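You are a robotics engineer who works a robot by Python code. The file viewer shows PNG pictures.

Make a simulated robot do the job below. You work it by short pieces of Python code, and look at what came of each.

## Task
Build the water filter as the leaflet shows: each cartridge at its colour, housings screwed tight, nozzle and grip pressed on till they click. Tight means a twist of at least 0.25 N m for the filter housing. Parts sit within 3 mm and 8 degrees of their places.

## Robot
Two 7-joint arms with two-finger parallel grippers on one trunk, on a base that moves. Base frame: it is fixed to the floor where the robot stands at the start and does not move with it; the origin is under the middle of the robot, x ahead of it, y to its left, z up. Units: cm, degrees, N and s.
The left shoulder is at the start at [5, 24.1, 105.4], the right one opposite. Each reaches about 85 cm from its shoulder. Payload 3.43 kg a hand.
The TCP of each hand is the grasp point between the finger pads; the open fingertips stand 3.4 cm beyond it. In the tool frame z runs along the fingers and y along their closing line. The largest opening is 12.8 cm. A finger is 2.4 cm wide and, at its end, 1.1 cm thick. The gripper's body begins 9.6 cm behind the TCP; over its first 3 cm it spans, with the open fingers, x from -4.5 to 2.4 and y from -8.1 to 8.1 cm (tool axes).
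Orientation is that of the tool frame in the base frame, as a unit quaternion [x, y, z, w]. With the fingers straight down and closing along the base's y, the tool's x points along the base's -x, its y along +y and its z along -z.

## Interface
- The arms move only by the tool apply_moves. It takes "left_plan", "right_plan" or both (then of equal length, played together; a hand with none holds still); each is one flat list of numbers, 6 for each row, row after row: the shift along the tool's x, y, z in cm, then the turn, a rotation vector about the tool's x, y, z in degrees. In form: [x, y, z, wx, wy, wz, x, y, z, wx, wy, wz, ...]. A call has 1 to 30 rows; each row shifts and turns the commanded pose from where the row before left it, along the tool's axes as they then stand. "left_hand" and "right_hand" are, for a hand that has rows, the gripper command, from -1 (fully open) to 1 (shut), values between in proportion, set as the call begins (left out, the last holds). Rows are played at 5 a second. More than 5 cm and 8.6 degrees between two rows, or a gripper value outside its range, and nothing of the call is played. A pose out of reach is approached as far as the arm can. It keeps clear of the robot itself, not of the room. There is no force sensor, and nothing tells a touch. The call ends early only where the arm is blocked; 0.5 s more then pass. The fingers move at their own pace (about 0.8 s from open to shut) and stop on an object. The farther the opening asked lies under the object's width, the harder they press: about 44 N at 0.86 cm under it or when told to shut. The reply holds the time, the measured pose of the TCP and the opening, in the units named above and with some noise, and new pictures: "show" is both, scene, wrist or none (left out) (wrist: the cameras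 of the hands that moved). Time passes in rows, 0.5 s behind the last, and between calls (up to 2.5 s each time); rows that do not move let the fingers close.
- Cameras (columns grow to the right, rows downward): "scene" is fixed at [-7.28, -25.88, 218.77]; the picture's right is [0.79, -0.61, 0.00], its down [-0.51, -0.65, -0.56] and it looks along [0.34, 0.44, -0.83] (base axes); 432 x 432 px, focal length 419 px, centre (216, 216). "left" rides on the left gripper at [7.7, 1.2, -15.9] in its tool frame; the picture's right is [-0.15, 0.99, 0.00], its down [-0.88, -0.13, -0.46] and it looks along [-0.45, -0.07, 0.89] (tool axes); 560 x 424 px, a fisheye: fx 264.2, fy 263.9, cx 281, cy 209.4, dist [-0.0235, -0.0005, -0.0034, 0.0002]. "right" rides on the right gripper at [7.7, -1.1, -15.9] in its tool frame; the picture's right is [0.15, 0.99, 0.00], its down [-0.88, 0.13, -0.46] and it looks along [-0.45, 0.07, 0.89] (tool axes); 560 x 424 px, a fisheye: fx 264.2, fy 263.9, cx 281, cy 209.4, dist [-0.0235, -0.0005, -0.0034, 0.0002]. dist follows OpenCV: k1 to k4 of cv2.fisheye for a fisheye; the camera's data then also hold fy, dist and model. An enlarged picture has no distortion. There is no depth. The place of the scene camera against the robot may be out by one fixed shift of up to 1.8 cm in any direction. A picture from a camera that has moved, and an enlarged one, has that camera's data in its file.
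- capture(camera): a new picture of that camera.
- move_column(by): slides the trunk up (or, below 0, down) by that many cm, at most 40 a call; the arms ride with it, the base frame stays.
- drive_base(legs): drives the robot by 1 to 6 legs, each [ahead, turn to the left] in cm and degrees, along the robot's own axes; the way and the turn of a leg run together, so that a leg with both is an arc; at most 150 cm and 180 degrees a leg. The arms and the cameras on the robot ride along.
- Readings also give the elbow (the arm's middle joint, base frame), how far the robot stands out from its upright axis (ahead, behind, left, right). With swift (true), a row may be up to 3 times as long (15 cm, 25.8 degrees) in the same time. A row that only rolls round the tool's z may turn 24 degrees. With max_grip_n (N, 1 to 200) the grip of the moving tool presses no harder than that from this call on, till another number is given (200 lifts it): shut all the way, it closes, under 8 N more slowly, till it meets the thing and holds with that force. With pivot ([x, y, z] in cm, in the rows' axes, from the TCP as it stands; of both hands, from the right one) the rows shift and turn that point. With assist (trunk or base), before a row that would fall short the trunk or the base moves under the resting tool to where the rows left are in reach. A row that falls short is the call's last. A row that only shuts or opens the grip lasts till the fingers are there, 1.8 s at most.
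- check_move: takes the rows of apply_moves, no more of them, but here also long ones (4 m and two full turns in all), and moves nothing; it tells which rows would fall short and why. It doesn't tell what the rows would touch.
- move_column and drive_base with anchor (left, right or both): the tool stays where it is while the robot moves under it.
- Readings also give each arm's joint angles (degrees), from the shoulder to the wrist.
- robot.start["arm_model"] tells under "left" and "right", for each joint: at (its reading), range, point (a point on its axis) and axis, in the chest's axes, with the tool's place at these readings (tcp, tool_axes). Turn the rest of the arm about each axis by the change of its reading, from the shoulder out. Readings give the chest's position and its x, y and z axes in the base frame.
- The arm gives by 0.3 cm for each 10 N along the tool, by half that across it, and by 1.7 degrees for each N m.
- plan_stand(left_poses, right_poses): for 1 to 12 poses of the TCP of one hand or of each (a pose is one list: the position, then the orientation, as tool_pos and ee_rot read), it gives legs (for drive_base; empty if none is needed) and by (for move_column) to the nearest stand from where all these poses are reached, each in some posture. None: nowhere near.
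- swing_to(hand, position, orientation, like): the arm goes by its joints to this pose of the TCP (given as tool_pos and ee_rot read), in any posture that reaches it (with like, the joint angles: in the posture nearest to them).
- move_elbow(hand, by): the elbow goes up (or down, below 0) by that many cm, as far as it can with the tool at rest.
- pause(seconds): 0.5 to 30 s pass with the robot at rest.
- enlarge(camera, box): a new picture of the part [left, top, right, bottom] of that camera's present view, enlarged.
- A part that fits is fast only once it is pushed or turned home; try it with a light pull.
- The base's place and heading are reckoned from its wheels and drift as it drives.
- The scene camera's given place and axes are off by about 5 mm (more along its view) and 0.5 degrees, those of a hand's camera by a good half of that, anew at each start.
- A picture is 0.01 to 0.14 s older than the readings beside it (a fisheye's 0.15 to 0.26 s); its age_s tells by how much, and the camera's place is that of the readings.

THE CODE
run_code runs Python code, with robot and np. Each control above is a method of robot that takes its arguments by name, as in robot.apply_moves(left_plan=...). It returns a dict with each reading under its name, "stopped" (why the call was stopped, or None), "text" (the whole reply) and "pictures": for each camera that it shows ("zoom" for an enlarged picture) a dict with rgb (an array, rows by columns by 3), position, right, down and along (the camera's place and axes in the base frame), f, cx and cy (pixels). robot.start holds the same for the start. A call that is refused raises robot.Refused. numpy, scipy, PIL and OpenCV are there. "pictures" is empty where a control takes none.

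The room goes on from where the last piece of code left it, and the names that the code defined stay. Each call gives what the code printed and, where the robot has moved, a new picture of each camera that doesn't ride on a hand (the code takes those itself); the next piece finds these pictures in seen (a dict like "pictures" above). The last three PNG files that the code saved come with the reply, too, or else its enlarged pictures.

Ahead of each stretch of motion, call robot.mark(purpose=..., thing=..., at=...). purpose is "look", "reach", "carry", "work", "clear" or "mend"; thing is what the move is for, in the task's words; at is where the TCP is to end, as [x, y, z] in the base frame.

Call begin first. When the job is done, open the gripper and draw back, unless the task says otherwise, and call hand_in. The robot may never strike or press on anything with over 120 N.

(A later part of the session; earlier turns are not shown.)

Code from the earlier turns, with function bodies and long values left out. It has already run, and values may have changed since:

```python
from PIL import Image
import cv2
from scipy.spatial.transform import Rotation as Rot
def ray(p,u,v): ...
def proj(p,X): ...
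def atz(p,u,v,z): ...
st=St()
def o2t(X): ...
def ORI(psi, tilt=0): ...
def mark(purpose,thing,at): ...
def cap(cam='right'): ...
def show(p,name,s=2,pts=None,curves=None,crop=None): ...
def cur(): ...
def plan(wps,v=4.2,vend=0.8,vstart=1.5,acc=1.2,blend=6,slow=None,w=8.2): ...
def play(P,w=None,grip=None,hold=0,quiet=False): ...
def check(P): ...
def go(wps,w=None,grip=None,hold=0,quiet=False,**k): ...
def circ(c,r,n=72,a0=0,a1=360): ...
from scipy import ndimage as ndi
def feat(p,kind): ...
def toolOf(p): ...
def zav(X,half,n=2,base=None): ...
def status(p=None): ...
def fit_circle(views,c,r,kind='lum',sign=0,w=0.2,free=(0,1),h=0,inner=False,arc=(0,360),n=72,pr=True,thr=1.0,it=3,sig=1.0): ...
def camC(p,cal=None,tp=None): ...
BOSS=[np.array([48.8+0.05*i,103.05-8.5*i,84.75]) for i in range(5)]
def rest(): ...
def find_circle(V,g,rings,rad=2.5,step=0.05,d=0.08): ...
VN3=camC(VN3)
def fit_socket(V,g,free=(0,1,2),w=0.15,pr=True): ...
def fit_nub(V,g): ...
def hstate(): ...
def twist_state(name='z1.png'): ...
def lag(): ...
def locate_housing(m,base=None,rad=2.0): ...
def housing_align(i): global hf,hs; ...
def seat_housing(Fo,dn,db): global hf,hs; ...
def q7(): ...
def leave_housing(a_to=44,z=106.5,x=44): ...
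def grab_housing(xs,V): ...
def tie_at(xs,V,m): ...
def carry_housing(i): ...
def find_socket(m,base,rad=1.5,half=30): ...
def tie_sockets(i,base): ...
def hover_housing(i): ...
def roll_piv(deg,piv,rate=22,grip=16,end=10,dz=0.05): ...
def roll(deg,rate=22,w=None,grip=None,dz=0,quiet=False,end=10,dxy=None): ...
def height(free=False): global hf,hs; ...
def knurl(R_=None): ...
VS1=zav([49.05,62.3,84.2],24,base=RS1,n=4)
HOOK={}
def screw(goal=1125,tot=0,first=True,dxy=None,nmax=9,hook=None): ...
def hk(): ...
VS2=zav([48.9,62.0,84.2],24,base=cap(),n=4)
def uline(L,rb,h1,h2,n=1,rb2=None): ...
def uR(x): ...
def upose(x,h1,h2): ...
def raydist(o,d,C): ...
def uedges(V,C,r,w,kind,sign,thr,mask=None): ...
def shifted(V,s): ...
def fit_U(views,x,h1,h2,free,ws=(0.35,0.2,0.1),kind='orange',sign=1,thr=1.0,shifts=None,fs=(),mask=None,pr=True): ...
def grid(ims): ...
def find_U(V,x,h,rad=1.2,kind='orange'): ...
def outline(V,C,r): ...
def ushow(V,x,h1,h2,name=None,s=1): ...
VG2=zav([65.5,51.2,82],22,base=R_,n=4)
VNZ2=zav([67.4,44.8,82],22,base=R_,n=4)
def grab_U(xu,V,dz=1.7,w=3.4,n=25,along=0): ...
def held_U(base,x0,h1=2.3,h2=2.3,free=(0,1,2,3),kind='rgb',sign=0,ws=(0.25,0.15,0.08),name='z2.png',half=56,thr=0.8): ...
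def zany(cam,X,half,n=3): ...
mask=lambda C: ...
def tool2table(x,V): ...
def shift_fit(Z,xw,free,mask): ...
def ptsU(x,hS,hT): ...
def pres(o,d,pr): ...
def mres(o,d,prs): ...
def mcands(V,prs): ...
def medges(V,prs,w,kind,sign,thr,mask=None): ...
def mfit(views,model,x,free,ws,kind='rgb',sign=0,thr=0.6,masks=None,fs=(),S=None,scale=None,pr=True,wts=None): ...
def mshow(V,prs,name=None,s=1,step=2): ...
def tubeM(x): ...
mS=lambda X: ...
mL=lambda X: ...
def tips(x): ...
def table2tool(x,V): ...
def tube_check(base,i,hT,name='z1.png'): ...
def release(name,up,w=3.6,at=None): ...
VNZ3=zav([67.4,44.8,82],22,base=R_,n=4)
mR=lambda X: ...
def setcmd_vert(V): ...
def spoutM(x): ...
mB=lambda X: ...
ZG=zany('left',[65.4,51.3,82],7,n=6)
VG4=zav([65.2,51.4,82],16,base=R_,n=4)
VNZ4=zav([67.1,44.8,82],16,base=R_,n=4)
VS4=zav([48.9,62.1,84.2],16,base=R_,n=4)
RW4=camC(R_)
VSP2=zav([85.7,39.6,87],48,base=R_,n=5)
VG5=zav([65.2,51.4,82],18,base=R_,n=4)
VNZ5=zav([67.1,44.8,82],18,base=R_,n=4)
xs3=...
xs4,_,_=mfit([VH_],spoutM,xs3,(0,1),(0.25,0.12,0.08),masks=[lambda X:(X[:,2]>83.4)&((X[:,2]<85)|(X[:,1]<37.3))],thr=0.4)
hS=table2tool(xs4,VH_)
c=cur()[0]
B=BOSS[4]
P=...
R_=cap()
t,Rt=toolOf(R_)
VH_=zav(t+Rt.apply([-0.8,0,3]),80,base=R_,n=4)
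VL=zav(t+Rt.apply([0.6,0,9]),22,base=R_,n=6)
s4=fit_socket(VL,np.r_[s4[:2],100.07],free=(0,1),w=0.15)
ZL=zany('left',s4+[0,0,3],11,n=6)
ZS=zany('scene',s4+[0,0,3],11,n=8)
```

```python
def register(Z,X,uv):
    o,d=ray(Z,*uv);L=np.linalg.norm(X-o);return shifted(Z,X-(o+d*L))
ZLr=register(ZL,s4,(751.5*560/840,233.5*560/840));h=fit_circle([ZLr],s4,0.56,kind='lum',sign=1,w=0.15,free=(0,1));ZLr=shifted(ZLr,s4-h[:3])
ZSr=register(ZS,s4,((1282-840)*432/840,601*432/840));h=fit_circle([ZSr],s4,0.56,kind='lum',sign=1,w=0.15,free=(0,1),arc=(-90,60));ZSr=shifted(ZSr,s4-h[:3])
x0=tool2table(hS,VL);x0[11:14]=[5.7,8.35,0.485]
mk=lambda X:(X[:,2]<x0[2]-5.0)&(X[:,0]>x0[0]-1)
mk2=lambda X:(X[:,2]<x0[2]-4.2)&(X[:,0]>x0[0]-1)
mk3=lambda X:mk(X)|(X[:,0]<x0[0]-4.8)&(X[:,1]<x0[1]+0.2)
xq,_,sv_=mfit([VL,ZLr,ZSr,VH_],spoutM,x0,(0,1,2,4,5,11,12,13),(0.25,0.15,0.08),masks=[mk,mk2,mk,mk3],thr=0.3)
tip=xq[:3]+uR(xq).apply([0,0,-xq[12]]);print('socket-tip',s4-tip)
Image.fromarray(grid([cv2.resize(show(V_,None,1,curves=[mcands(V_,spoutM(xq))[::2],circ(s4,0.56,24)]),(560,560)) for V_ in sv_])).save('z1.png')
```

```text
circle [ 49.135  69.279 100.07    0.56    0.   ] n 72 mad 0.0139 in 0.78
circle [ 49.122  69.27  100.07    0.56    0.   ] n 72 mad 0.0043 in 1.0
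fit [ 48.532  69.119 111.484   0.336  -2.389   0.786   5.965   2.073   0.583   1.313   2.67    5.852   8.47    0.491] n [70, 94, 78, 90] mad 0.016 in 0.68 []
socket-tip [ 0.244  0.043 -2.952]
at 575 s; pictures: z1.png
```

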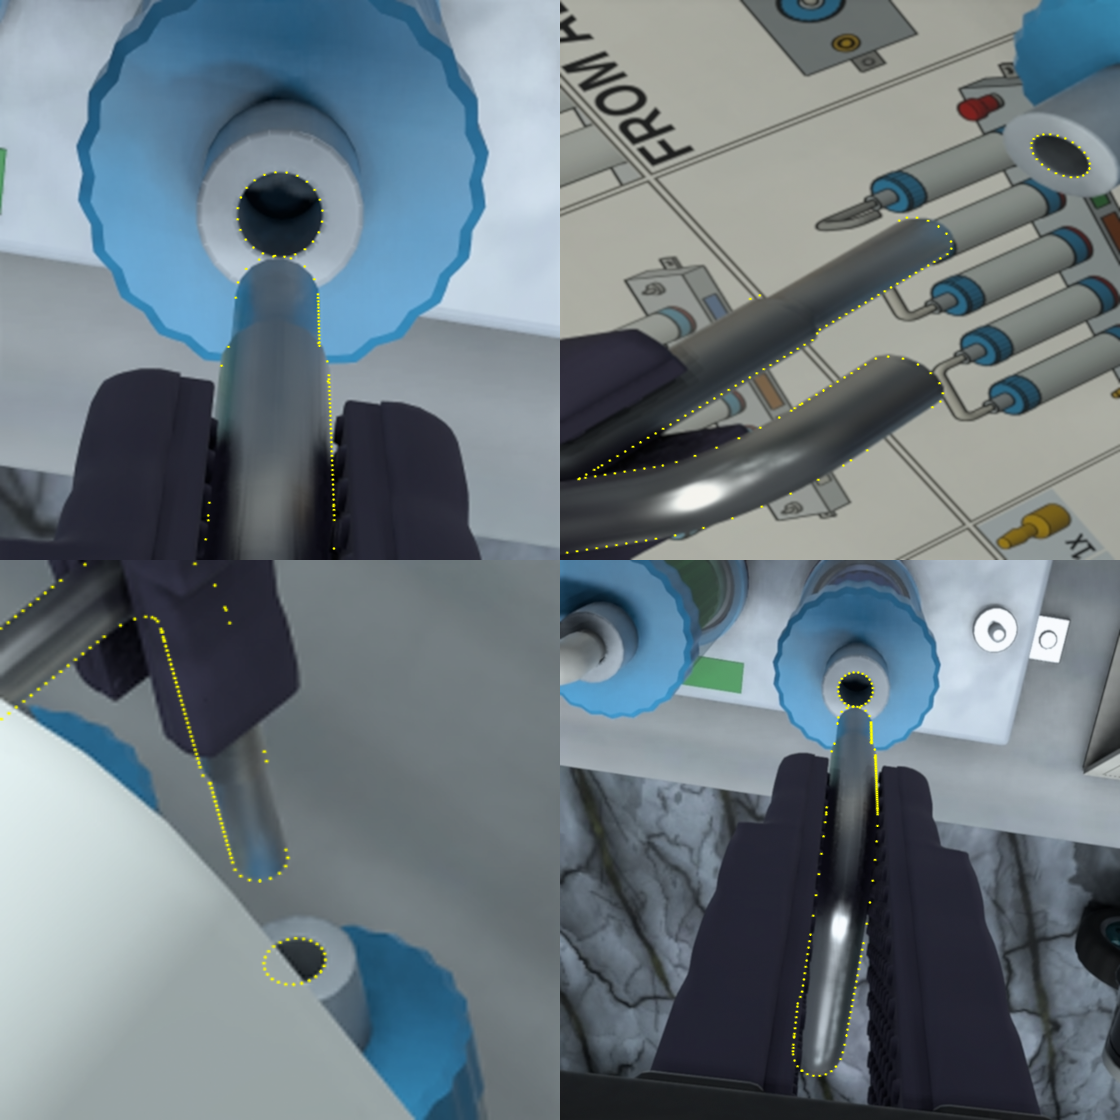

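```python
hS=table2tool(xq,VL);c=cur()[0];t,Rt=VL['tp'];arm=tip-t
Rd=ORI(st.psi,-2)*ORI(st.psi,0).inv();tg=c+(s4-tip)+[0,0,0.65]+arm-Rd.apply(arm);print(tg-c)
go([[tg[0],tg[1],tg[2],st.psi,-2]],vend=0.6,v=1.5,vstart=0.8);rest()
R_=cap();t,Rt=toolOf(R_);VL=zav(t+Rt.apply([0.6,0,8]),20,base=R_,n=6)
so=fit_circle([VL],s4,1.101,kind='blue',sign=1,w=0.3,arc=(-110,110),n=90);sh=fit_circle([VL],so[:3],0.56,kind='lum',sign=1,w=0.06,arc=(-50,50),n=40)
ZL=zany('left',s4+[0,0,2],11,n=6);ZLr=register(ZL,so[:3],proj(ZL,s4)+(proj(ZLr,s4)-proj(shifted(ZLr,ZL['position']-ZLr['position']),s4)))
h=fit_circle([ZLr],so[:3],0.56,kind='lum',sign=1,w=0.25,free=(0,1),arc=(100,260));ZLr=shifted(ZLr,so[:3]-h[:3])
x0=tool2table(hS,VL);mk=lambda X:(X[:,2]<x0[2]-5.0)&(X[:,0]>x0[0]-1)
xq2,_,sv_=mfit([VL],spoutM,x0,(0,1),(0.1,0.06),masks=[mk],thr=0.3)
tip=xq2[:3]+uR(xq2).apply([0,0,-xq2[12]]);print('socket-tip',so[:3]-tip,sh[:3]-tip)
Image.fromarray(np.hstack([cv2.resize(show(V_,None,2,curves=[mcands(V_,spoutM(xq2))[::3],circ(so[:3],0.56,24),circ(so[:3],1.1,40)]),(840,840)) for V_ in(VL,ZLr)])).save('z1.png')
```

```text
[ 0.541  0.046 -2.284]
t 575.3 stop None | tcp [ 48.922  69.03  109.17 ] psi 0.35 zaxis(deg) [-2.052  0.21 ] w 1.09 | q [103.8, 54.3, -90.1, 80.4, -82.1, 101.3, 116.5] elbow [ 60.905  42.072 126.25 ] | base [12.791 18.216] 90.0 chest [ 12.88   17.962 121.45 ]
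   rows 2 err [ 0.001 -0.066 -0.146] [ 0.222  0.052 -0.159]
circle [ 49.324  69.207 100.07    1.101   0.   ] n 90 mad 0.0029 in 1.0
circle [ 49.312  69.208 100.07    0.56    0.   ] n 40 mad 0.001 in 1.0
circle [ 49.34   69.212 100.07    0.56    0.   ] n 72 mad 0.0022 in 1.0
fit [ 49.291  69.094 109.121   0.068  -0.126   0.458   5.965   2.073   0.583   1.313   2.67    5.852   8.47    0.491] n [71] mad 0.0073 in 0.89 []
socket-tip [ 0.015  0.045 -0.582] [ 0.002  0.046 -0.582]
at 576 s; pictures: scene, z1.png
```

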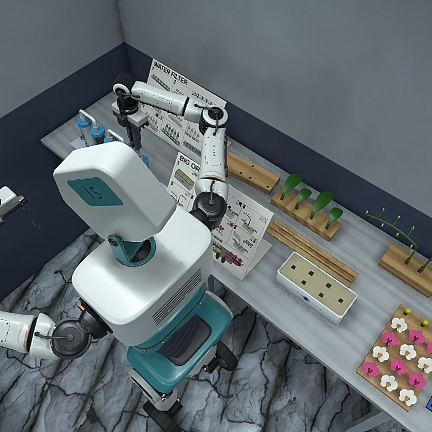

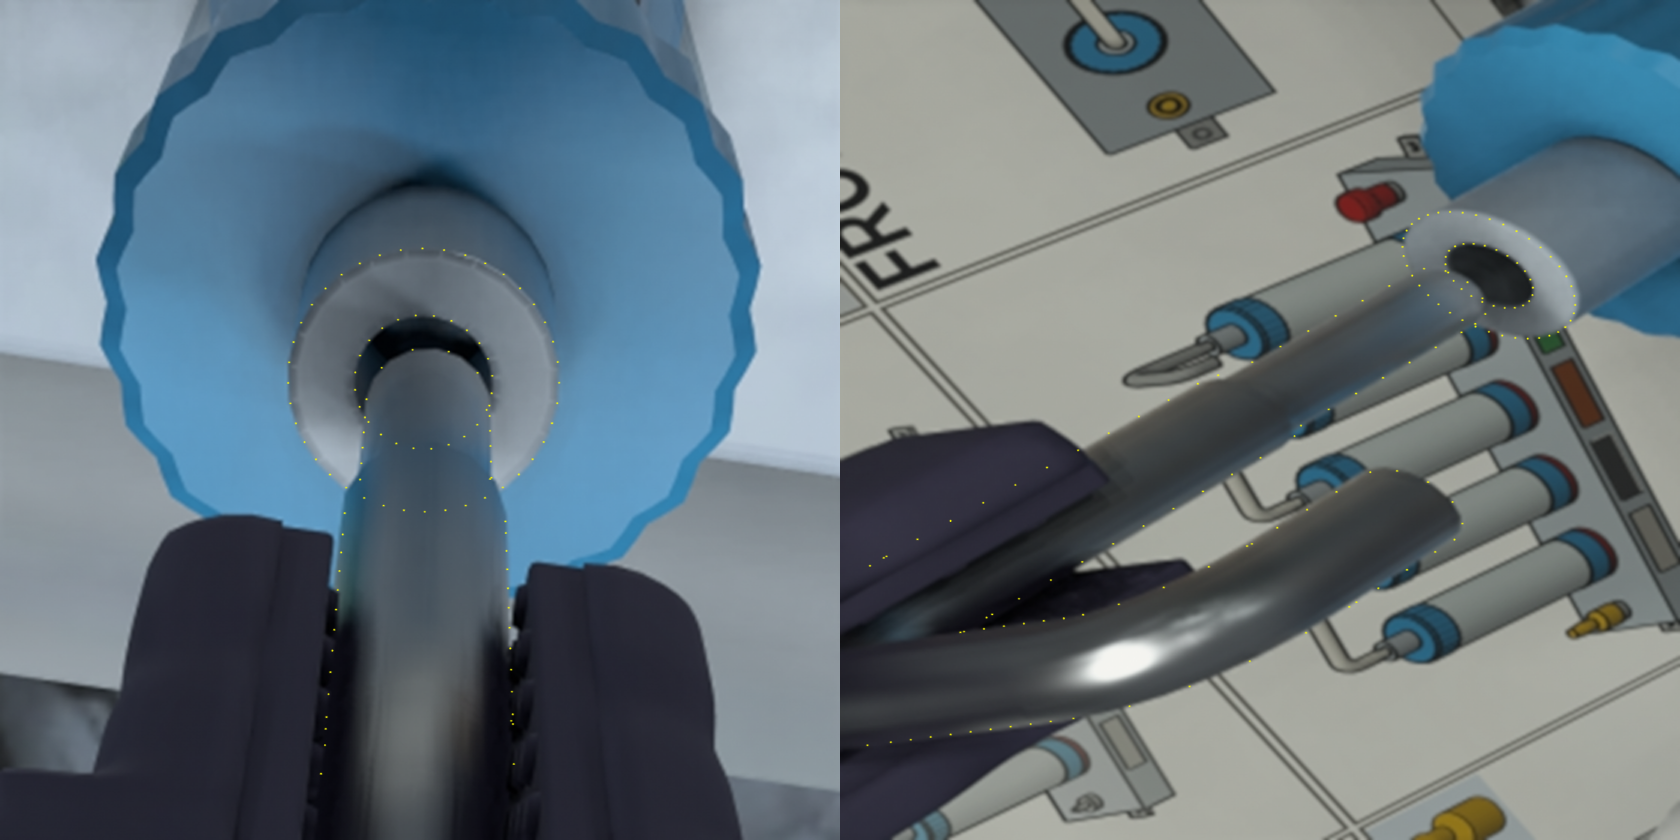

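```python
c=cur()[0];gap=0.6;tg=c+[0.01,0.05,-(gap+1.8+0.6)];mark('work','spout',tg+[0,0,0.6])
go([[tg[0],tg[1],c[2]-0.3],list(tg)],v=0.7,vend=0.4,vstart=0.35,acc=0.2,blend=0.15);rest()
R_=cap();status(R_);t,Rt=toolOf(R_)
VL=zav(t+Rt.apply([0.6,0,6]),24,base=R_,n=4);ZL=zany('left',s4+[-1,0,3],16,n=4)
xw=tool2table(hS,VL);print(xw[:3]+uR(xw).apply([0,0,-xw[12]]))
VS5=zav([48.9,62.1,84.2],20,base=R_,n=4);RW6=camC(R_)
Image.fromarray(np.hstack([mshow(VL,spoutM(xw)),show(ZL,None,1),show(VS5,None,1)])).save('z1.png')
```

```text
t 577.3 stop None | tcp [ 48.798  68.975 106.74 ] psi 0.24 zaxis(deg) [-1.663  0.633] w 1.09 | q [101.2, 55.1, -90.6, 81.9, -83.4, 98.1, 116.8] elbow [ 61.147  41.765 125.11 ] | base [12.791 18.216] 90.0 chest [ 12.655  17.867 121.48 ]
   rows 6 err [-0.133 -0.171  0.424] [ 0.642 -0.336 -0.28 ]
camtool [ 48.888  69.215 106.698] -cmd [-0.043  0.069  0.382] [ 0.326 -0.17  -0.357]  read-cmd [-0.131 -0.162  0.424] [ 0.327 -0.073 -0.047]
[49.244 69.26  98.17 ]
at 578 s; pictures: scene, z1.png
```

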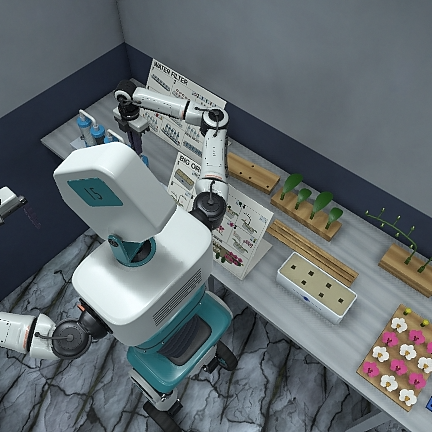

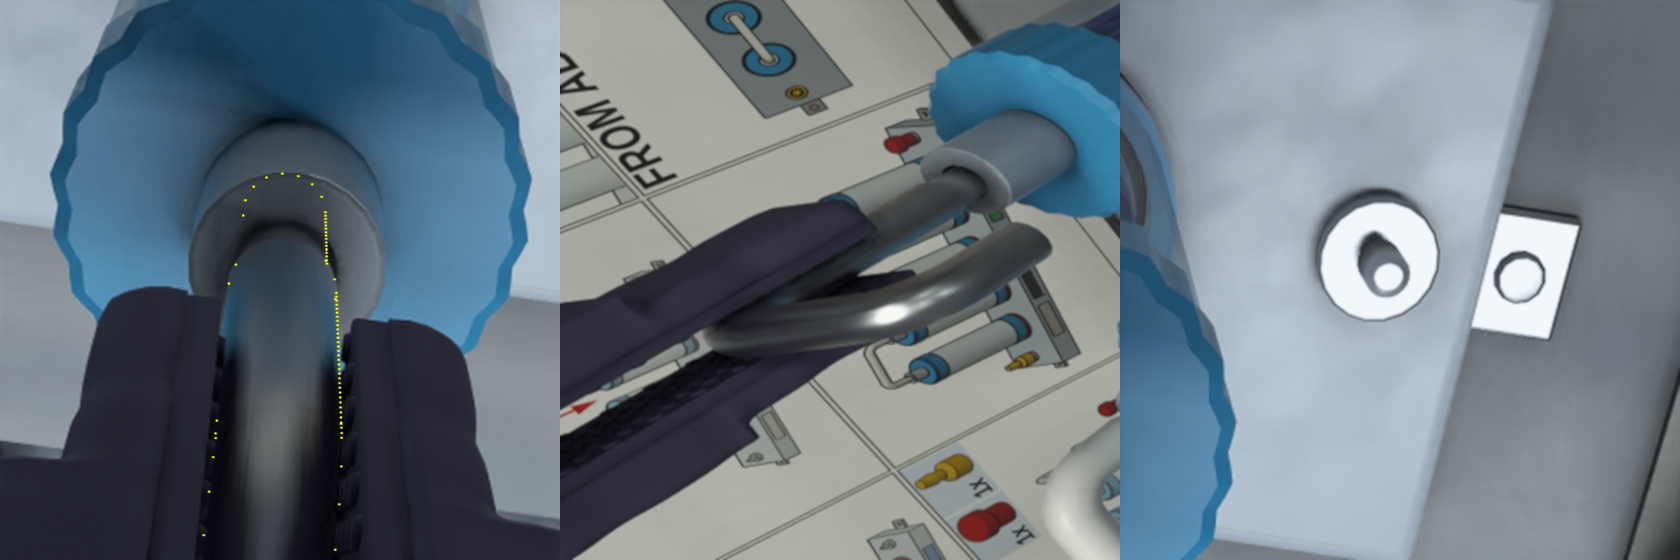

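```python
def tiltR(x): return Rot.from_rotvec(np.radians([x[3],x[4],0])).as_matrix()
def gripM(x):  # bottom centre(3), tilt(2), rn, hn, rk0, rk1, H, fillet
    rn,hn,r0,r1,H,f=x[5:11];t_=np.radians([0,30,60,90])
    prof=[(0,rn),(hn,rn),(hn,r0)]+[(H-f+f*np.sin(a),r1-f+f*np.cos(a)) for a in t_]
    return [('rev',x[:3],tiltR(x),prof)]
def nozM(x):  # bottom centre(3), tilt(2), rb, hb, rneck, hbarb, rbarb, rtop, H
    rb,hb,rn,h1,r1,r2,H=x[5:12]
    return [('rev',x[:3],tiltR(x),[(0,rb),(hb,rb),(hb,rn),(h1,rn),(h1,r1),(H,r2)])]
def findM(V,model,x,kind,rad=1.2):
    Fm=ndi.gaussian_filter(feat(V,kind),2.0);X=mcands(V,model(x));cen=X.mean(0);best=(-1e9,None)
    sm=lambda Y:ndi.map_coordinates(Fm,(proj(V,Y)[:,::-1]-.5).T,order=1,mode='nearest')
    for da in np.arange(-rad,rad+.01,0.08):
        for db in np.arange(-rad,rad+.01,0.08):
            s=(sm(cen+(X-cen)*0.85+[da,db,0])-sm(cen+(X-cen)*1.15+[da,db,0])).mean()
            if s>best[0]: best=(s,(da,db))
    y=x.copy();y[:2]+=best[1];return y
_feat0=feat
def feat(p,kind):
    I=p['rgb'].astype(np.float32)
    if kind=='redn': return 200*(I[...,0]-I[...,1])/(I.sum(2)+40)
    if kind=='yel': return 200*(I[...,0]+I[...,1]-2*I[...,2])/(I.sum(2)+40)
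    return _feat0(p,kind)
def multi(views,model,x0,free,kind):
    vv=[]
    for V_ in views:
        y=findM(V_,model,x0,kind);vv.append(shifted(V_,x0[:3]-y[:3]));print(y[:2],end=' ')
    x,S,sv=mfit(vv,model,x0,free,(0.3,0.2,0.12,0.08),kind=kind,sign=-1,fs=range(len(vv)),thr=0.5);return x,sv
g0=np.r_[65.2,51.4,80.1,0,0,1.05,1.8,1.35,1.45,3.6,0.25]
xg,svg=multi([VG2,VG4,VG5,VN3],gripM,g0,(5,6,7,8,9,10),'redn')
n0=np.r_[67.1,44.8,80.1,0,0,1.0,1.7,0.45,2.6,0.58,0.45,4.2]
xn,svn=multi([VNZ2,VNZ3,VNZ4,VNZ5,VN3],nozM,n0,(5,6,8,9,10,11),'yel')
Image.fromarray(grid([mshow(V_,gripM(xg),step=1) for V_ in svg])).save('z1.png');Image.fromarray(grid([mshow(V_,nozM(xn),step=1) for V_ in svn[1:]])).save('z2.png')
```

```text
[65.44 51.24] [65.2 51.4] [65.28 51.16] [65.04 50.92] fit [65.2   51.4   80.1    0.     0.     1.025  0.306  1.182  1.56   2.923  0.144] n [141, 136, 133, 145] mad 0.0053 in 0.83 [ 0.257 -0.088 -0.016 -0.187 -0.026 -0.008 -0.056  0.217]
[67.1  44.56] [66.94 44.56] [67.18 44.64] [67.1  44.72] [66.86 44.64] fit [67.1   44.8   80.1    0.     0.     1.178  1.398  0.45   0.465  0.953  0.545  3.586] n [101, 95, 107, 101, 94] mad 0.0043 in 0.9 [ 0.028  0.026 -0.029 -0.003 -0.06  -0.043 -0.023  0.01  -0.181  0.057]
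at 578 s; pictures: z1.png, z2.png
```

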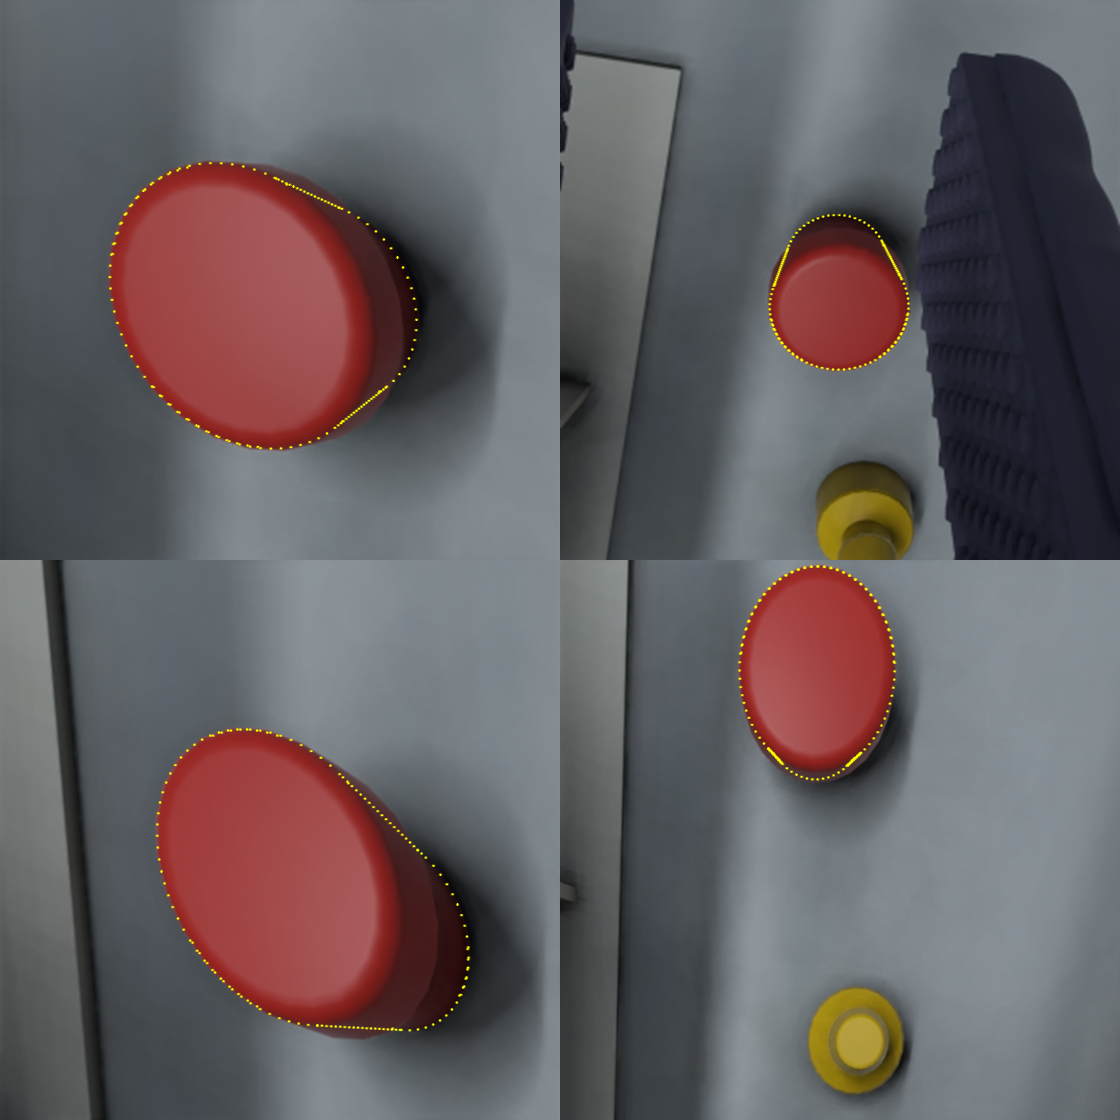

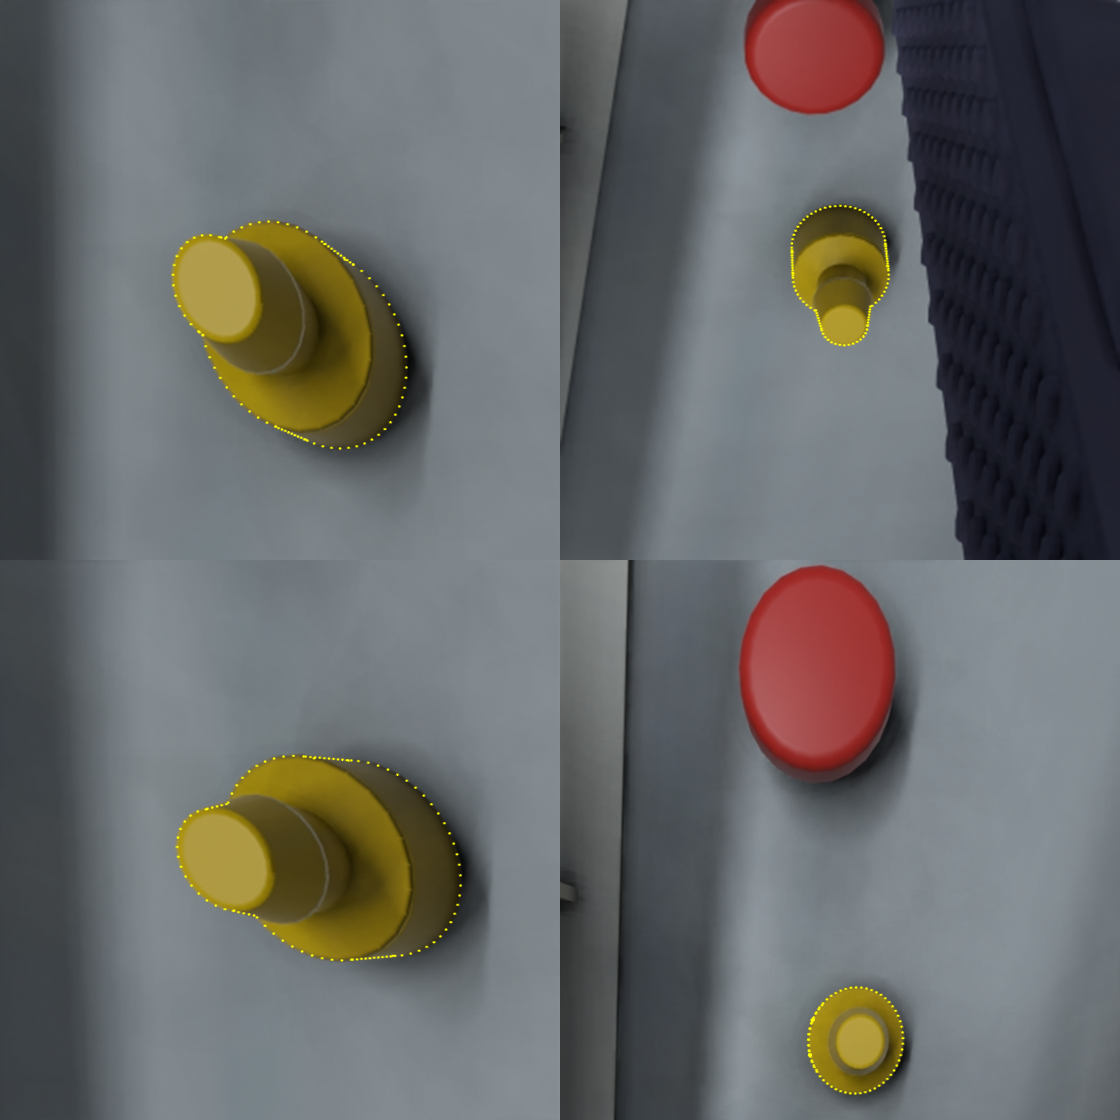

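```python
def gripM(x):
    rn,hn,r0,r1,H,f=x[5:11];t_=np.radians([0,30,60,90])
    prof=[(0,rn),(hn,rn),(hn,r1-r0),(hn+r0,r1)]+[(H-f+f*np.sin(a),r1-f+f*np.cos(a)) for a in t_]
    return [('rev',x[:3],tiltR(x),prof)]
g0=np.r_[65.2,51.4,80.1,0,0,1.17,1.45,0.02,1.56,2.95,0.2]
xg,S_,svg=mfit(svg,gripM,g0,(5,6,8,9,10),(0.15,0.1,0.06),kind='redn',sign=-1,fs=range(4),thr=0.5)
print('barb',fit_circle([svn[3]],[67.1,44.8,82.4],0.69,kind='yel',sign=0,w=0.1,arc=(-70,70),free=(2,3)))
# studs
def studM(x):  # collar top centre(3), R collar, r stud, height, chamfer
    return [('rev',x[:3],np.eye(3),[(0,x[4]),(x[5]-x[6],x[4]),(x[5],x[7])])]
for nm,V_ in(('VS1',VS1),('VS2',VS2),('H',HOOK['v'][0][1]),('VS4',VS4),('VS5',VS5)):
    cc=find_circle(V_,[48.9,62.1,83.7],[(0,1.0,(0,340))],rad=0.8);cl=fit_circle([V_],cc,1.0,kind='lum',sign=-1,w=0.12,free=(0,1,3),pr=False)
    Fm=feat(V_,'lum');tp=None
    zs=np.arange(84.3,85.6,0.02);sc_=[np.mean(ndi.map_coordinates(Fm,(proj(V_,circ([cl[0],cl[1],z],0.2,16))[:,::-1]-.5).T,order=1))-np.mean(ndi.map_coordinates(Fm,(proj(V_,circ([cl[0],cl[1],z],0.31,16))[:,::-1]-.5).T,order=1)) for z in zs]
    tp=fit_circle([V_],[cl[0],cl[1],zs[np.argmax(sc_)]],0.25,kind='lum',sign=-1,w=0.07,free=(2,3),pr=False)
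    print(nm,cl,tp,V_['position'])
Image.fromarray(grid([mshow(V_,gripM(xg),step=1) for V_ in svg])).save('z1.png')
```

```text
fit [ 6.520e+01  5.140e+01  8.010e+01  0.000e+00  0.000e+00 -1.861e+08  1.338e+00  2.000e-02  1.558e+00  2.716e+00  8.654e-03] n [122, 112, 100, 132] mad 0.0057 in 0.83 [ 0.054 -0.005 -0.002 -0.049  0.072  0.032 -0.003  0.043]
circle [67.1   44.8   82.693  0.723  0.   ] n 72 mad 0.0131 in 0.58
barb [67.1   44.8   82.693  0.723  0.   ]
VS1 [48.408 62.146 83.7    1.047  0.   ] [48.408 62.146 84.873  0.24   0.   ] [ 55.129  64.302 115.571]
VS2 [48.917 62.095 83.7    1.052  0.   ] [48.917 62.095 84.882  0.241  0.   ] [ 56.078  65.53  114.95 ]
H [49.087 62.072 83.7    1.044  0.   ] [49.087 62.072 84.889  0.236  0.   ] [ 52.534  61.997 115.51 ]
VS4 [49.145 62.259 83.7    1.049  0.   ] [49.145 62.259 84.893  0.247  0.   ] [ 60.056  71.472 125.031]
VS5 [49.261 62.364 83.7    1.046  0.   ] [49.261 62.364 84.876  0.244  0.   ] [ 57.078  69.947 122.299]
at 578 s; pictures: z1.png
```

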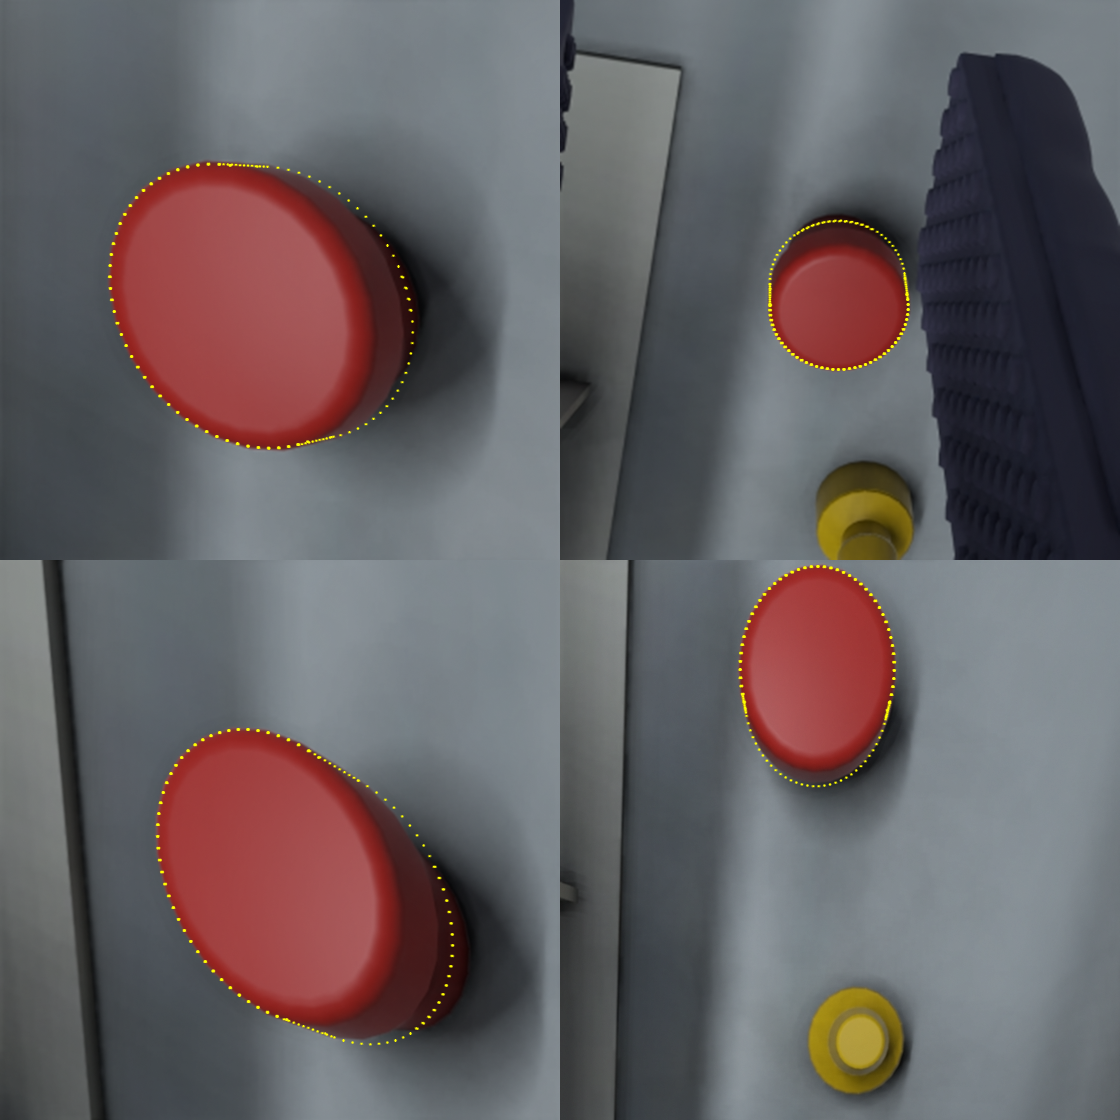

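```python
g0=np.r_[65.2,51.4,80.1,0,0,1.18,1.6,0.02,1.56,2.8,0.2]
vv=[]
for V_ in [VG2,VG4,VG5,VN3,ZG]:
    y=findM(V_,gripM,g0,'redn',rad=1.2 if V_ is not ZG else 2.4);vv.append(shifted(V_,g0[:3]-y[:3]))
_,S_,vv=mfit(vv,gripM,g0,(),(0.25,0.15),kind='redn',sign=-1,fs=range(5),thr=0.5)
xg,S_,svg=mfit(vv,gripM,g0,(6,8,9),(0.15,0.1,0.06),kind='redn',sign=-1,fs=range(5),thr=0.5)
xg,S_,svg=mfit(svg,gripM,xg,(5,6,8,9,10),(0.06,),kind='redn',sign=-1,fs=range(5),thr=0.5)
im=mshow(svg[4],gripM(xg),s=6,step=3);u_,v_=(proj(svg[4],[65.2,51.4,81.5])*6).astype(int);im=cv2.resize(im[v_-230:v_+230,u_-280:u_+280],(560,460));im=np.pad(im,((50,50),(0,0),(0,0)))
Image.fromarray(grid([mshow(V_,gripM(xg),step=1) for V_ in svg[:3]]+[im])).save('z1.png')
```

```text
fit [65.2  51.4  80.1   0.    0.    1.18  1.6   0.02  1.56  2.8   0.2 ] n [121, 120, 118, 114, 155] mad 0.0099 in 0.75 [-0.24  -0.097 -0.037  0.156 -0.237 -0.151 -0.09  -0.149 -0.179  0.039]
fit [65.2   51.4   80.1    0.     0.     1.18   1.642  0.02   1.573  2.684  0.2  ] n [118, 117, 115, 127, 153] mad 0.0063 in 0.93 [ 0.039 -0.001 -0.001 -0.03   0.038  0.018 -0.003  0.03   0.147  0.001]
fit [65.2   51.4   80.1    0.     0.     1.18   1.622  0.02   1.567  2.571  0.019] n [118, 116, 115, 127, 153] mad 0.0054 in 0.97 [-0.014  0.002  0.     0.007 -0.007 -0.003  0.    -0.016  0.026  0.002]
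at 578 s; pictures: z1.png
```

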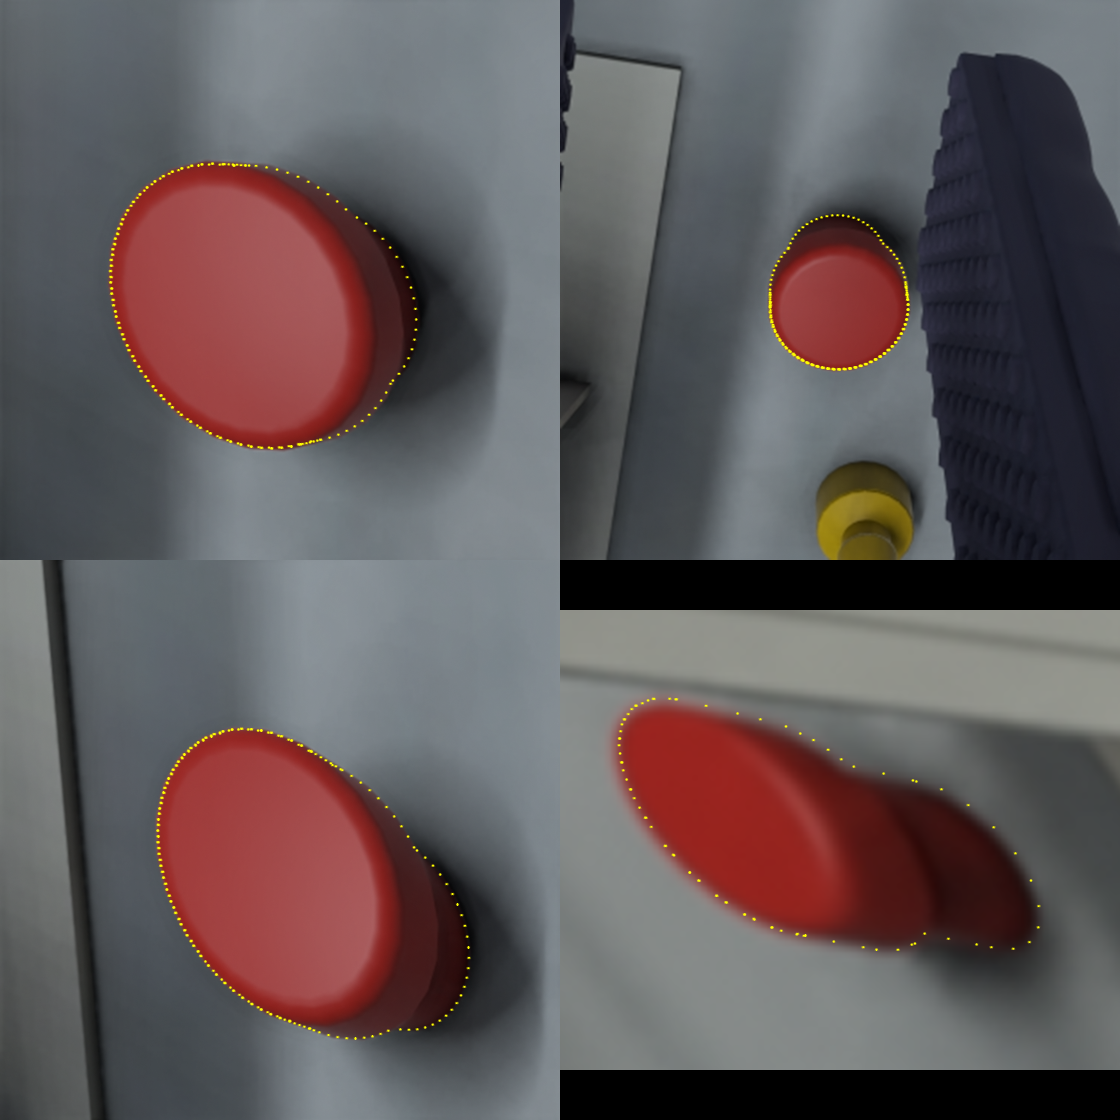

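```python
def boxpts(x0,x1,y0,y1,z0,z1,n=14):
    P=[];L=np.linspace(0,1,n)
    for a in(0,1):
        for b in(0,1):
            P+=[[x0+(x1-x0)*s,(y0,y1)[a],(z0,z1)[b]] for s in L]+[[(x0,x1)[a],y0+(y1-y0)*s,(z0,z1)[b]] for s in L]+[[(x0,x1)[a],(y0,y1)[b],z0+(z1-z0)*s] for s in L]
    return np.array(P)
t,Rt=toolOf(R_);ZS=zany('scene',t+[2,0,14],34,n=3);ZL=zany('left',t+[0,0,12],42,n=2)
cv=[t+Rt.apply(boxpts(-4.5,2.4,-6.3,6.3,-12.6,-9.6)),t+Rt.apply(boxpts(7.2,8.2,-1.6,-0.6,-16.4,-15.4,4))]
show(ZS,'z1.png',2,curves=cv);show(ZL,'z2.png',2,curves=cv)
ZLH=zany('scene',o2t(st.r['left_tool_pos'])+[0,0,14],34,n=3);show(ZLH,'z3.png',2)
```

```text
at 578 s; pictures: z1.png, z2.png, z3.png
```

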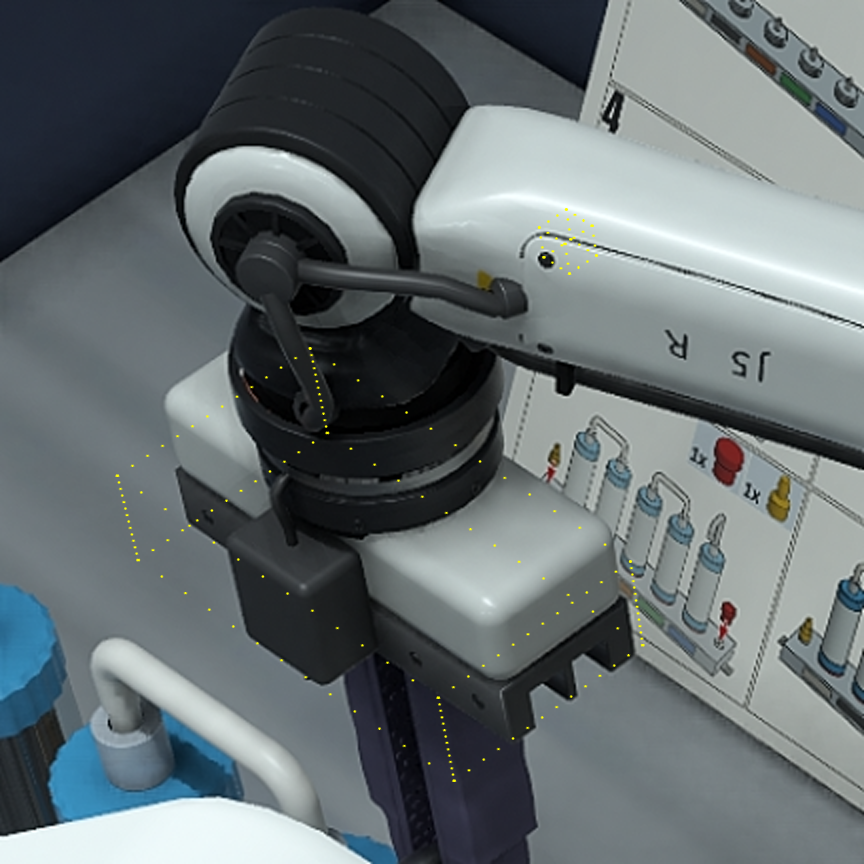

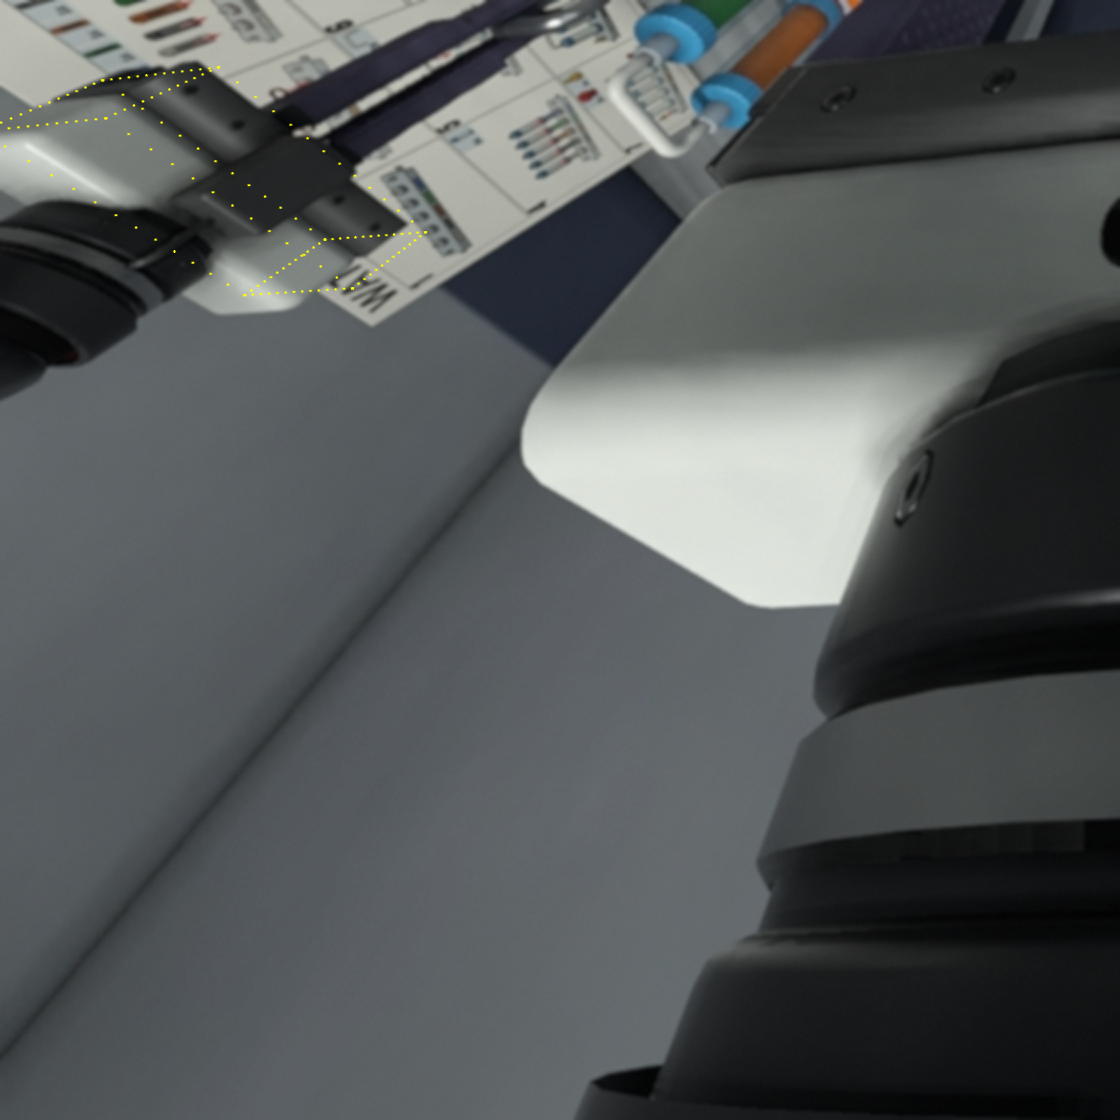

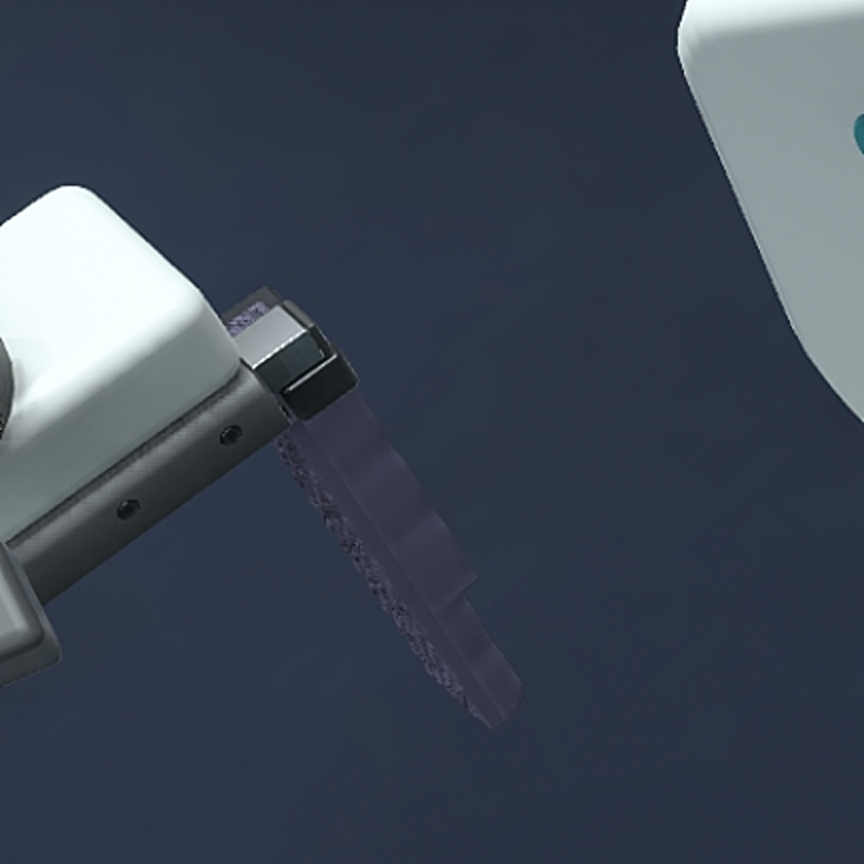

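```python
def boxs(x0,x1,y0,y1,z0,z1,d=0.7):
    g=[np.linspace(a,b,max(2,int((b-a)/d)+2)) for a,b in((x0,x1),(y0,y1),(z0,z1))];G=np.stack(np.meshgrid(*g),-1).reshape(-1,3)
    m=np.zeros(len(G),bool)
    for k,(a,b) in enumerate(((x0,x1),(y0,y1),(z0,z1))): m|=np.isclose(G[:,k],a)|np.isclose(G[:,k],b)
    return G[m]
def hand(w):
    H={'body':boxs(-2.4,2.4,-6.4,6.4,-15.4,-9.6),'box':boxs(-4.5,-2.4,-1.8,1.8,-14.2,-9.6),'cam':boxs(2.4,11,-4.3,2.2,-20.5,-13.5),
       'flange':np.concatenate([circ([0,0,z],3.9,30) for z in np.arange(-28,-15,1.)]+[circ([0,0,z],5.3,30) for z in np.arange(-27,-20,1.)])}
    H['fing']=np.concatenate([boxs(-1.2,1.2,w/2,w/2+1.15,-1.1,3.4,0.4),boxs(-1.3,1.3,w/2,w/2+1.85,-9.6,-1.1)]);H['fing']=np.r_[H['fing'],H['fing']*[1,-1,1]];return H
def dbox(P,lo,hi): return np.linalg.norm(np.maximum(0,np.maximum(np.array(lo)-P,P-np.array(hi))),axis=1)
def dcyl(P,c,r,z0,z1): return np.hypot(np.maximum(0,np.linalg.norm(P[:,:2]-c[:2],axis=1)-r),np.maximum(0,np.maximum(z0-P[:,2],P[:,2]-z1)))
def dseg(P,A,B,r):
    A=np.array(A,float);E=np.array(B)-A;s=np.clip((P-A)@E/(E@E),0,1);return np.linalg.norm(P-A-s[:,None]*E,axis=1)-r
def dleaf(P,A,B,b0,b1):
    Q=P.copy();Q[:,1]=0;return np.hypot(dseg(Q,[A[0],0,A[1]],[B[0],0,B[1]],0.15).clip(0),np.maximum(0,np.maximum(b0-P[:,1],P[:,1]-b1)))
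OBS={'hous':lambda P:np.min([np.minimum(dcyl(P,B,2.92,83,98.35),dcyl(P,B,1.1,98,100.1)) for B in BOSS],0),
 'spout':lambda P:np.min([dseg(P,[49,69.05,100],[49,69.05,106.7],.6),dseg(P,[49,69.05,106.7],[43,69.05,106.6],.6),dseg(P,[43,69.05,106.6],[43,69.05,104],.6)],0),
 'tubes':lambda P:np.min([dbox(P,[48.2,BOSS[i+1][1]-.6,100],[49.6,BOSS[i][1]+.6,104]) for i in(0,2)],0),
 'orchid':lambda P:np.minimum(dleaf(P,(42.4,80),(57.4,106.4),13,55.6),dbox(P,[42.4,13,80],[61.5,55.6,80.4])),
 'leaflet':lambda P:dleaf(P,(73.5,80),(89,105.5),58,101),'wall':lambda P:np.minimum(94.3-P[:,0],126-P[:,1]),'base':lambda P:dbox(P,[43,59.5,80],[55,112.5,83.1])}
def clear(p,R,w=3.2,skip=()):
    out=[]
    for hn_,Hp in hand(w).items():
        P=R.apply(Hp)+p
        for on,f in OBS.items():
            if (hn_,on) not in skip: out.append((round(float(f(P).min()),1),hn_,on))
    return sorted(out)
print('leaflet corners',atz(RW4,167.5,164,80.1),atz(RW4,267.5,176,80.3),atz(RW4,339,166,80.1))
for tl in(15,20,25,30,35):
    for ps in(190,200,210,220,235,250):
        R=ORI(ps,-tl);p=np.array([49.1,62.25,85.85])-R.apply([0,0,2.4]);print(tl,ps,clear(p,R,4.4,skip=[('fing','base')])[:3], 'up6',clear(p+[0,0,6],R,3.2)[0])
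```

```text
leaflet corners [41.619 54.646 80.1  ] [60.796 55.302 80.3  ] [73.143 59.551 80.1  ]
15 190 [(0.0, 'body', 'hous'), (0.0, 'fing', 'hous'), (1.1, 'body', 'spout')] up6 (0.2, 'body', 'spout')
15 200 [(0.1, 'body', 'hous'), (0.1, 'fing', 'hous'), (1.6, 'body', 'spout')] up6 (0.6, 'fing', 'hous')
15 210 [(0.3, 'fing', 'hous'), (1.0, 'body', 'orchid'), (1.2, 'body', 'hous')] up6 (0.8, 'fing', 'hous')
15 220 [(0.5, 'fing', 'hous'), (0.7, 'body', 'orchid'), (1.5, 'fing', 'orchid')] up6 (0.9, 'fing', 'hous')
15 235 [(0.0, 'body', 'orchid'), (1.2, 'fing', 'hous'), (1.3, 'fing', 'orchid')] up6 (1.4, 'fing', 'hous')
15 250 [(0.0, 'body', 'orchid'), (1.3, 'fing', 'orchid'), (2.0, 'fing', 'hous')] up6 (1.6, 'body', 'orchid')
20 190 [(0.0, 'body', 'hous'), (0.0, 'fing', 'hous'), (1.0, 'body', 'spout')] up6 (0.4, 'body', 'spout')
20 200 [(0.2, 'fing', 'hous'), (1.2, 'body', 'hous'), (1.6, 'body', 'spout')] up6 (0.8, 'fing', 'hous')
20 210 [(0.3, 'fing', 'hous'), (1.5, 'body', 'orchid'), (1.5, 'fing', 'orchid')] up6 (0.8, 'fing', 'hous')
20 220 [(0.5, 'fing', 'hous'), (0.8, 'body', 'orchid'), (1.2, 'fing', 'orchid')] up6 (0.9, 'fing', 'hous')
20 235 [(0.0, 'body', 'orchid'), (0.8, 'fing', 'orchid'), (1.2, 'fing', 'hous')] up6 (1.3, 'fing', 'hous')
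20 250 [(0.0, 'body', 'orchid'), (0.5, 'fing', 'orchid'), (2.0, 'fing', 'hous')] up6 (1.5, 'body', 'orchid')
25 190 [(0.1, 'fing', 'hous'), (1.1, 'body', 'hous'), (1.2, 'body', 'spout')] up6 (0.6, 'body', 'spout')
25 200 [(0.2, 'fing', 'hous'), (1.8, 'fing', 'orchid'), (2.2, 'body', 'hous')] up6 (0.8, 'fing', 'hous')
25 210 [(0.2, 'fing', 'hous'), (1.3, 'fing', 'orchid'), (2.2, 'body', 'orchid')] up6 (0.7, 'fing', 'hous')
25 220 [(0.5, 'fing', 'hous'), (1.0, 'fing', 'orchid'), (1.1, 'body', 'orchid')] up6 (0.8, 'fing', 'hous')
25 235 [(0.0, 'body', 'orchid'), (0.4, 'fing', 'orchid'), (1.1, 'fing', 'hous')] up6 (1.3, 'fing', 'hous')
25 250 [(0.0, 'body', 'orchid'), (0.0, 'fing', 'orchid'), (1.9, 'fing', 'hous')] up6 (1.5, 'body', 'orchid')
30 190 [(0.2, 'fing', 'hous'), (2.1, 'body', 'hous'), (2.2, 'fing', 'orchid')] up6 (0.8, 'body', 'spout')
30 200 [(0.2, 'fing', 'hous'), (1.7, 'fing', 'orchid'), (3.2, 'body', 'hous')] up6 (0.8, 'fing', 'hous')
30 210 [(0.2, 'fing', 'hous'), (1.2, 'fing', 'orchid'), (2.8, 'body', 'orchid')] up6 (0.7, 'fing', 'hous')
30 220 [(0.4, 'fing', 'hous'), (0.7, 'fing', 'orchid'), (1.7, 'body', 'orchid')] up6 (0.8, 'fing', 'hous')
30 235 [(0.0, 'body', 'orchid'), (0.1, 'fing', 'orchid'), (1.1, 'fing', 'hous')] up6 (1.2, 'fing', 'hous')
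30 250 [(0.0, 'body', 'orchid'), (0.0, 'fing', 'orchid'), (1.9, 'fing', 'hous')] up6 (1.6, 'body', 'orchid')
35 190 [(0.4, 'fing', 'hous'), (2.1, 'fing', 'orchid'), (3.1, 'body', 'hous')] up6 (0.9, 'body', 'spout')
35 200 [(0.2, 'fing', 'hous'), (1.6, 'fing', 'orchid'), (4.2, 'body', 'hous')] up6 (0.8, 'fing', 'hous')
35 210 [(0.2, 'fing', 'hous'), (1.1, 'fing', 'orchid'), (3.4, 'body', 'orchid')] up6 (0.7, 'fing', 'hous')
35 220 [(0.4, 'fing', 'hous'), (0.5, 'fing', 'orchid'), (2.1, 'body', 'orchid')] up6 (0.8, 'fing', 'hous')
35 235 [(0.0, 'fing', 'orchid'), (0.3, 'body', 'orchid'), (1.1, 'fing', 'hous')] up6 (1.2, 'fing', 'hous')
35 250 [(0.0, 'body', 'orchid'), (0.0, 'fing', 'orchid'), (1.9, 'fing', 'hous')] up6 (1.2, 'fing', 'orchid')
at 578 s; pictures: none, as the robot has not moved
```

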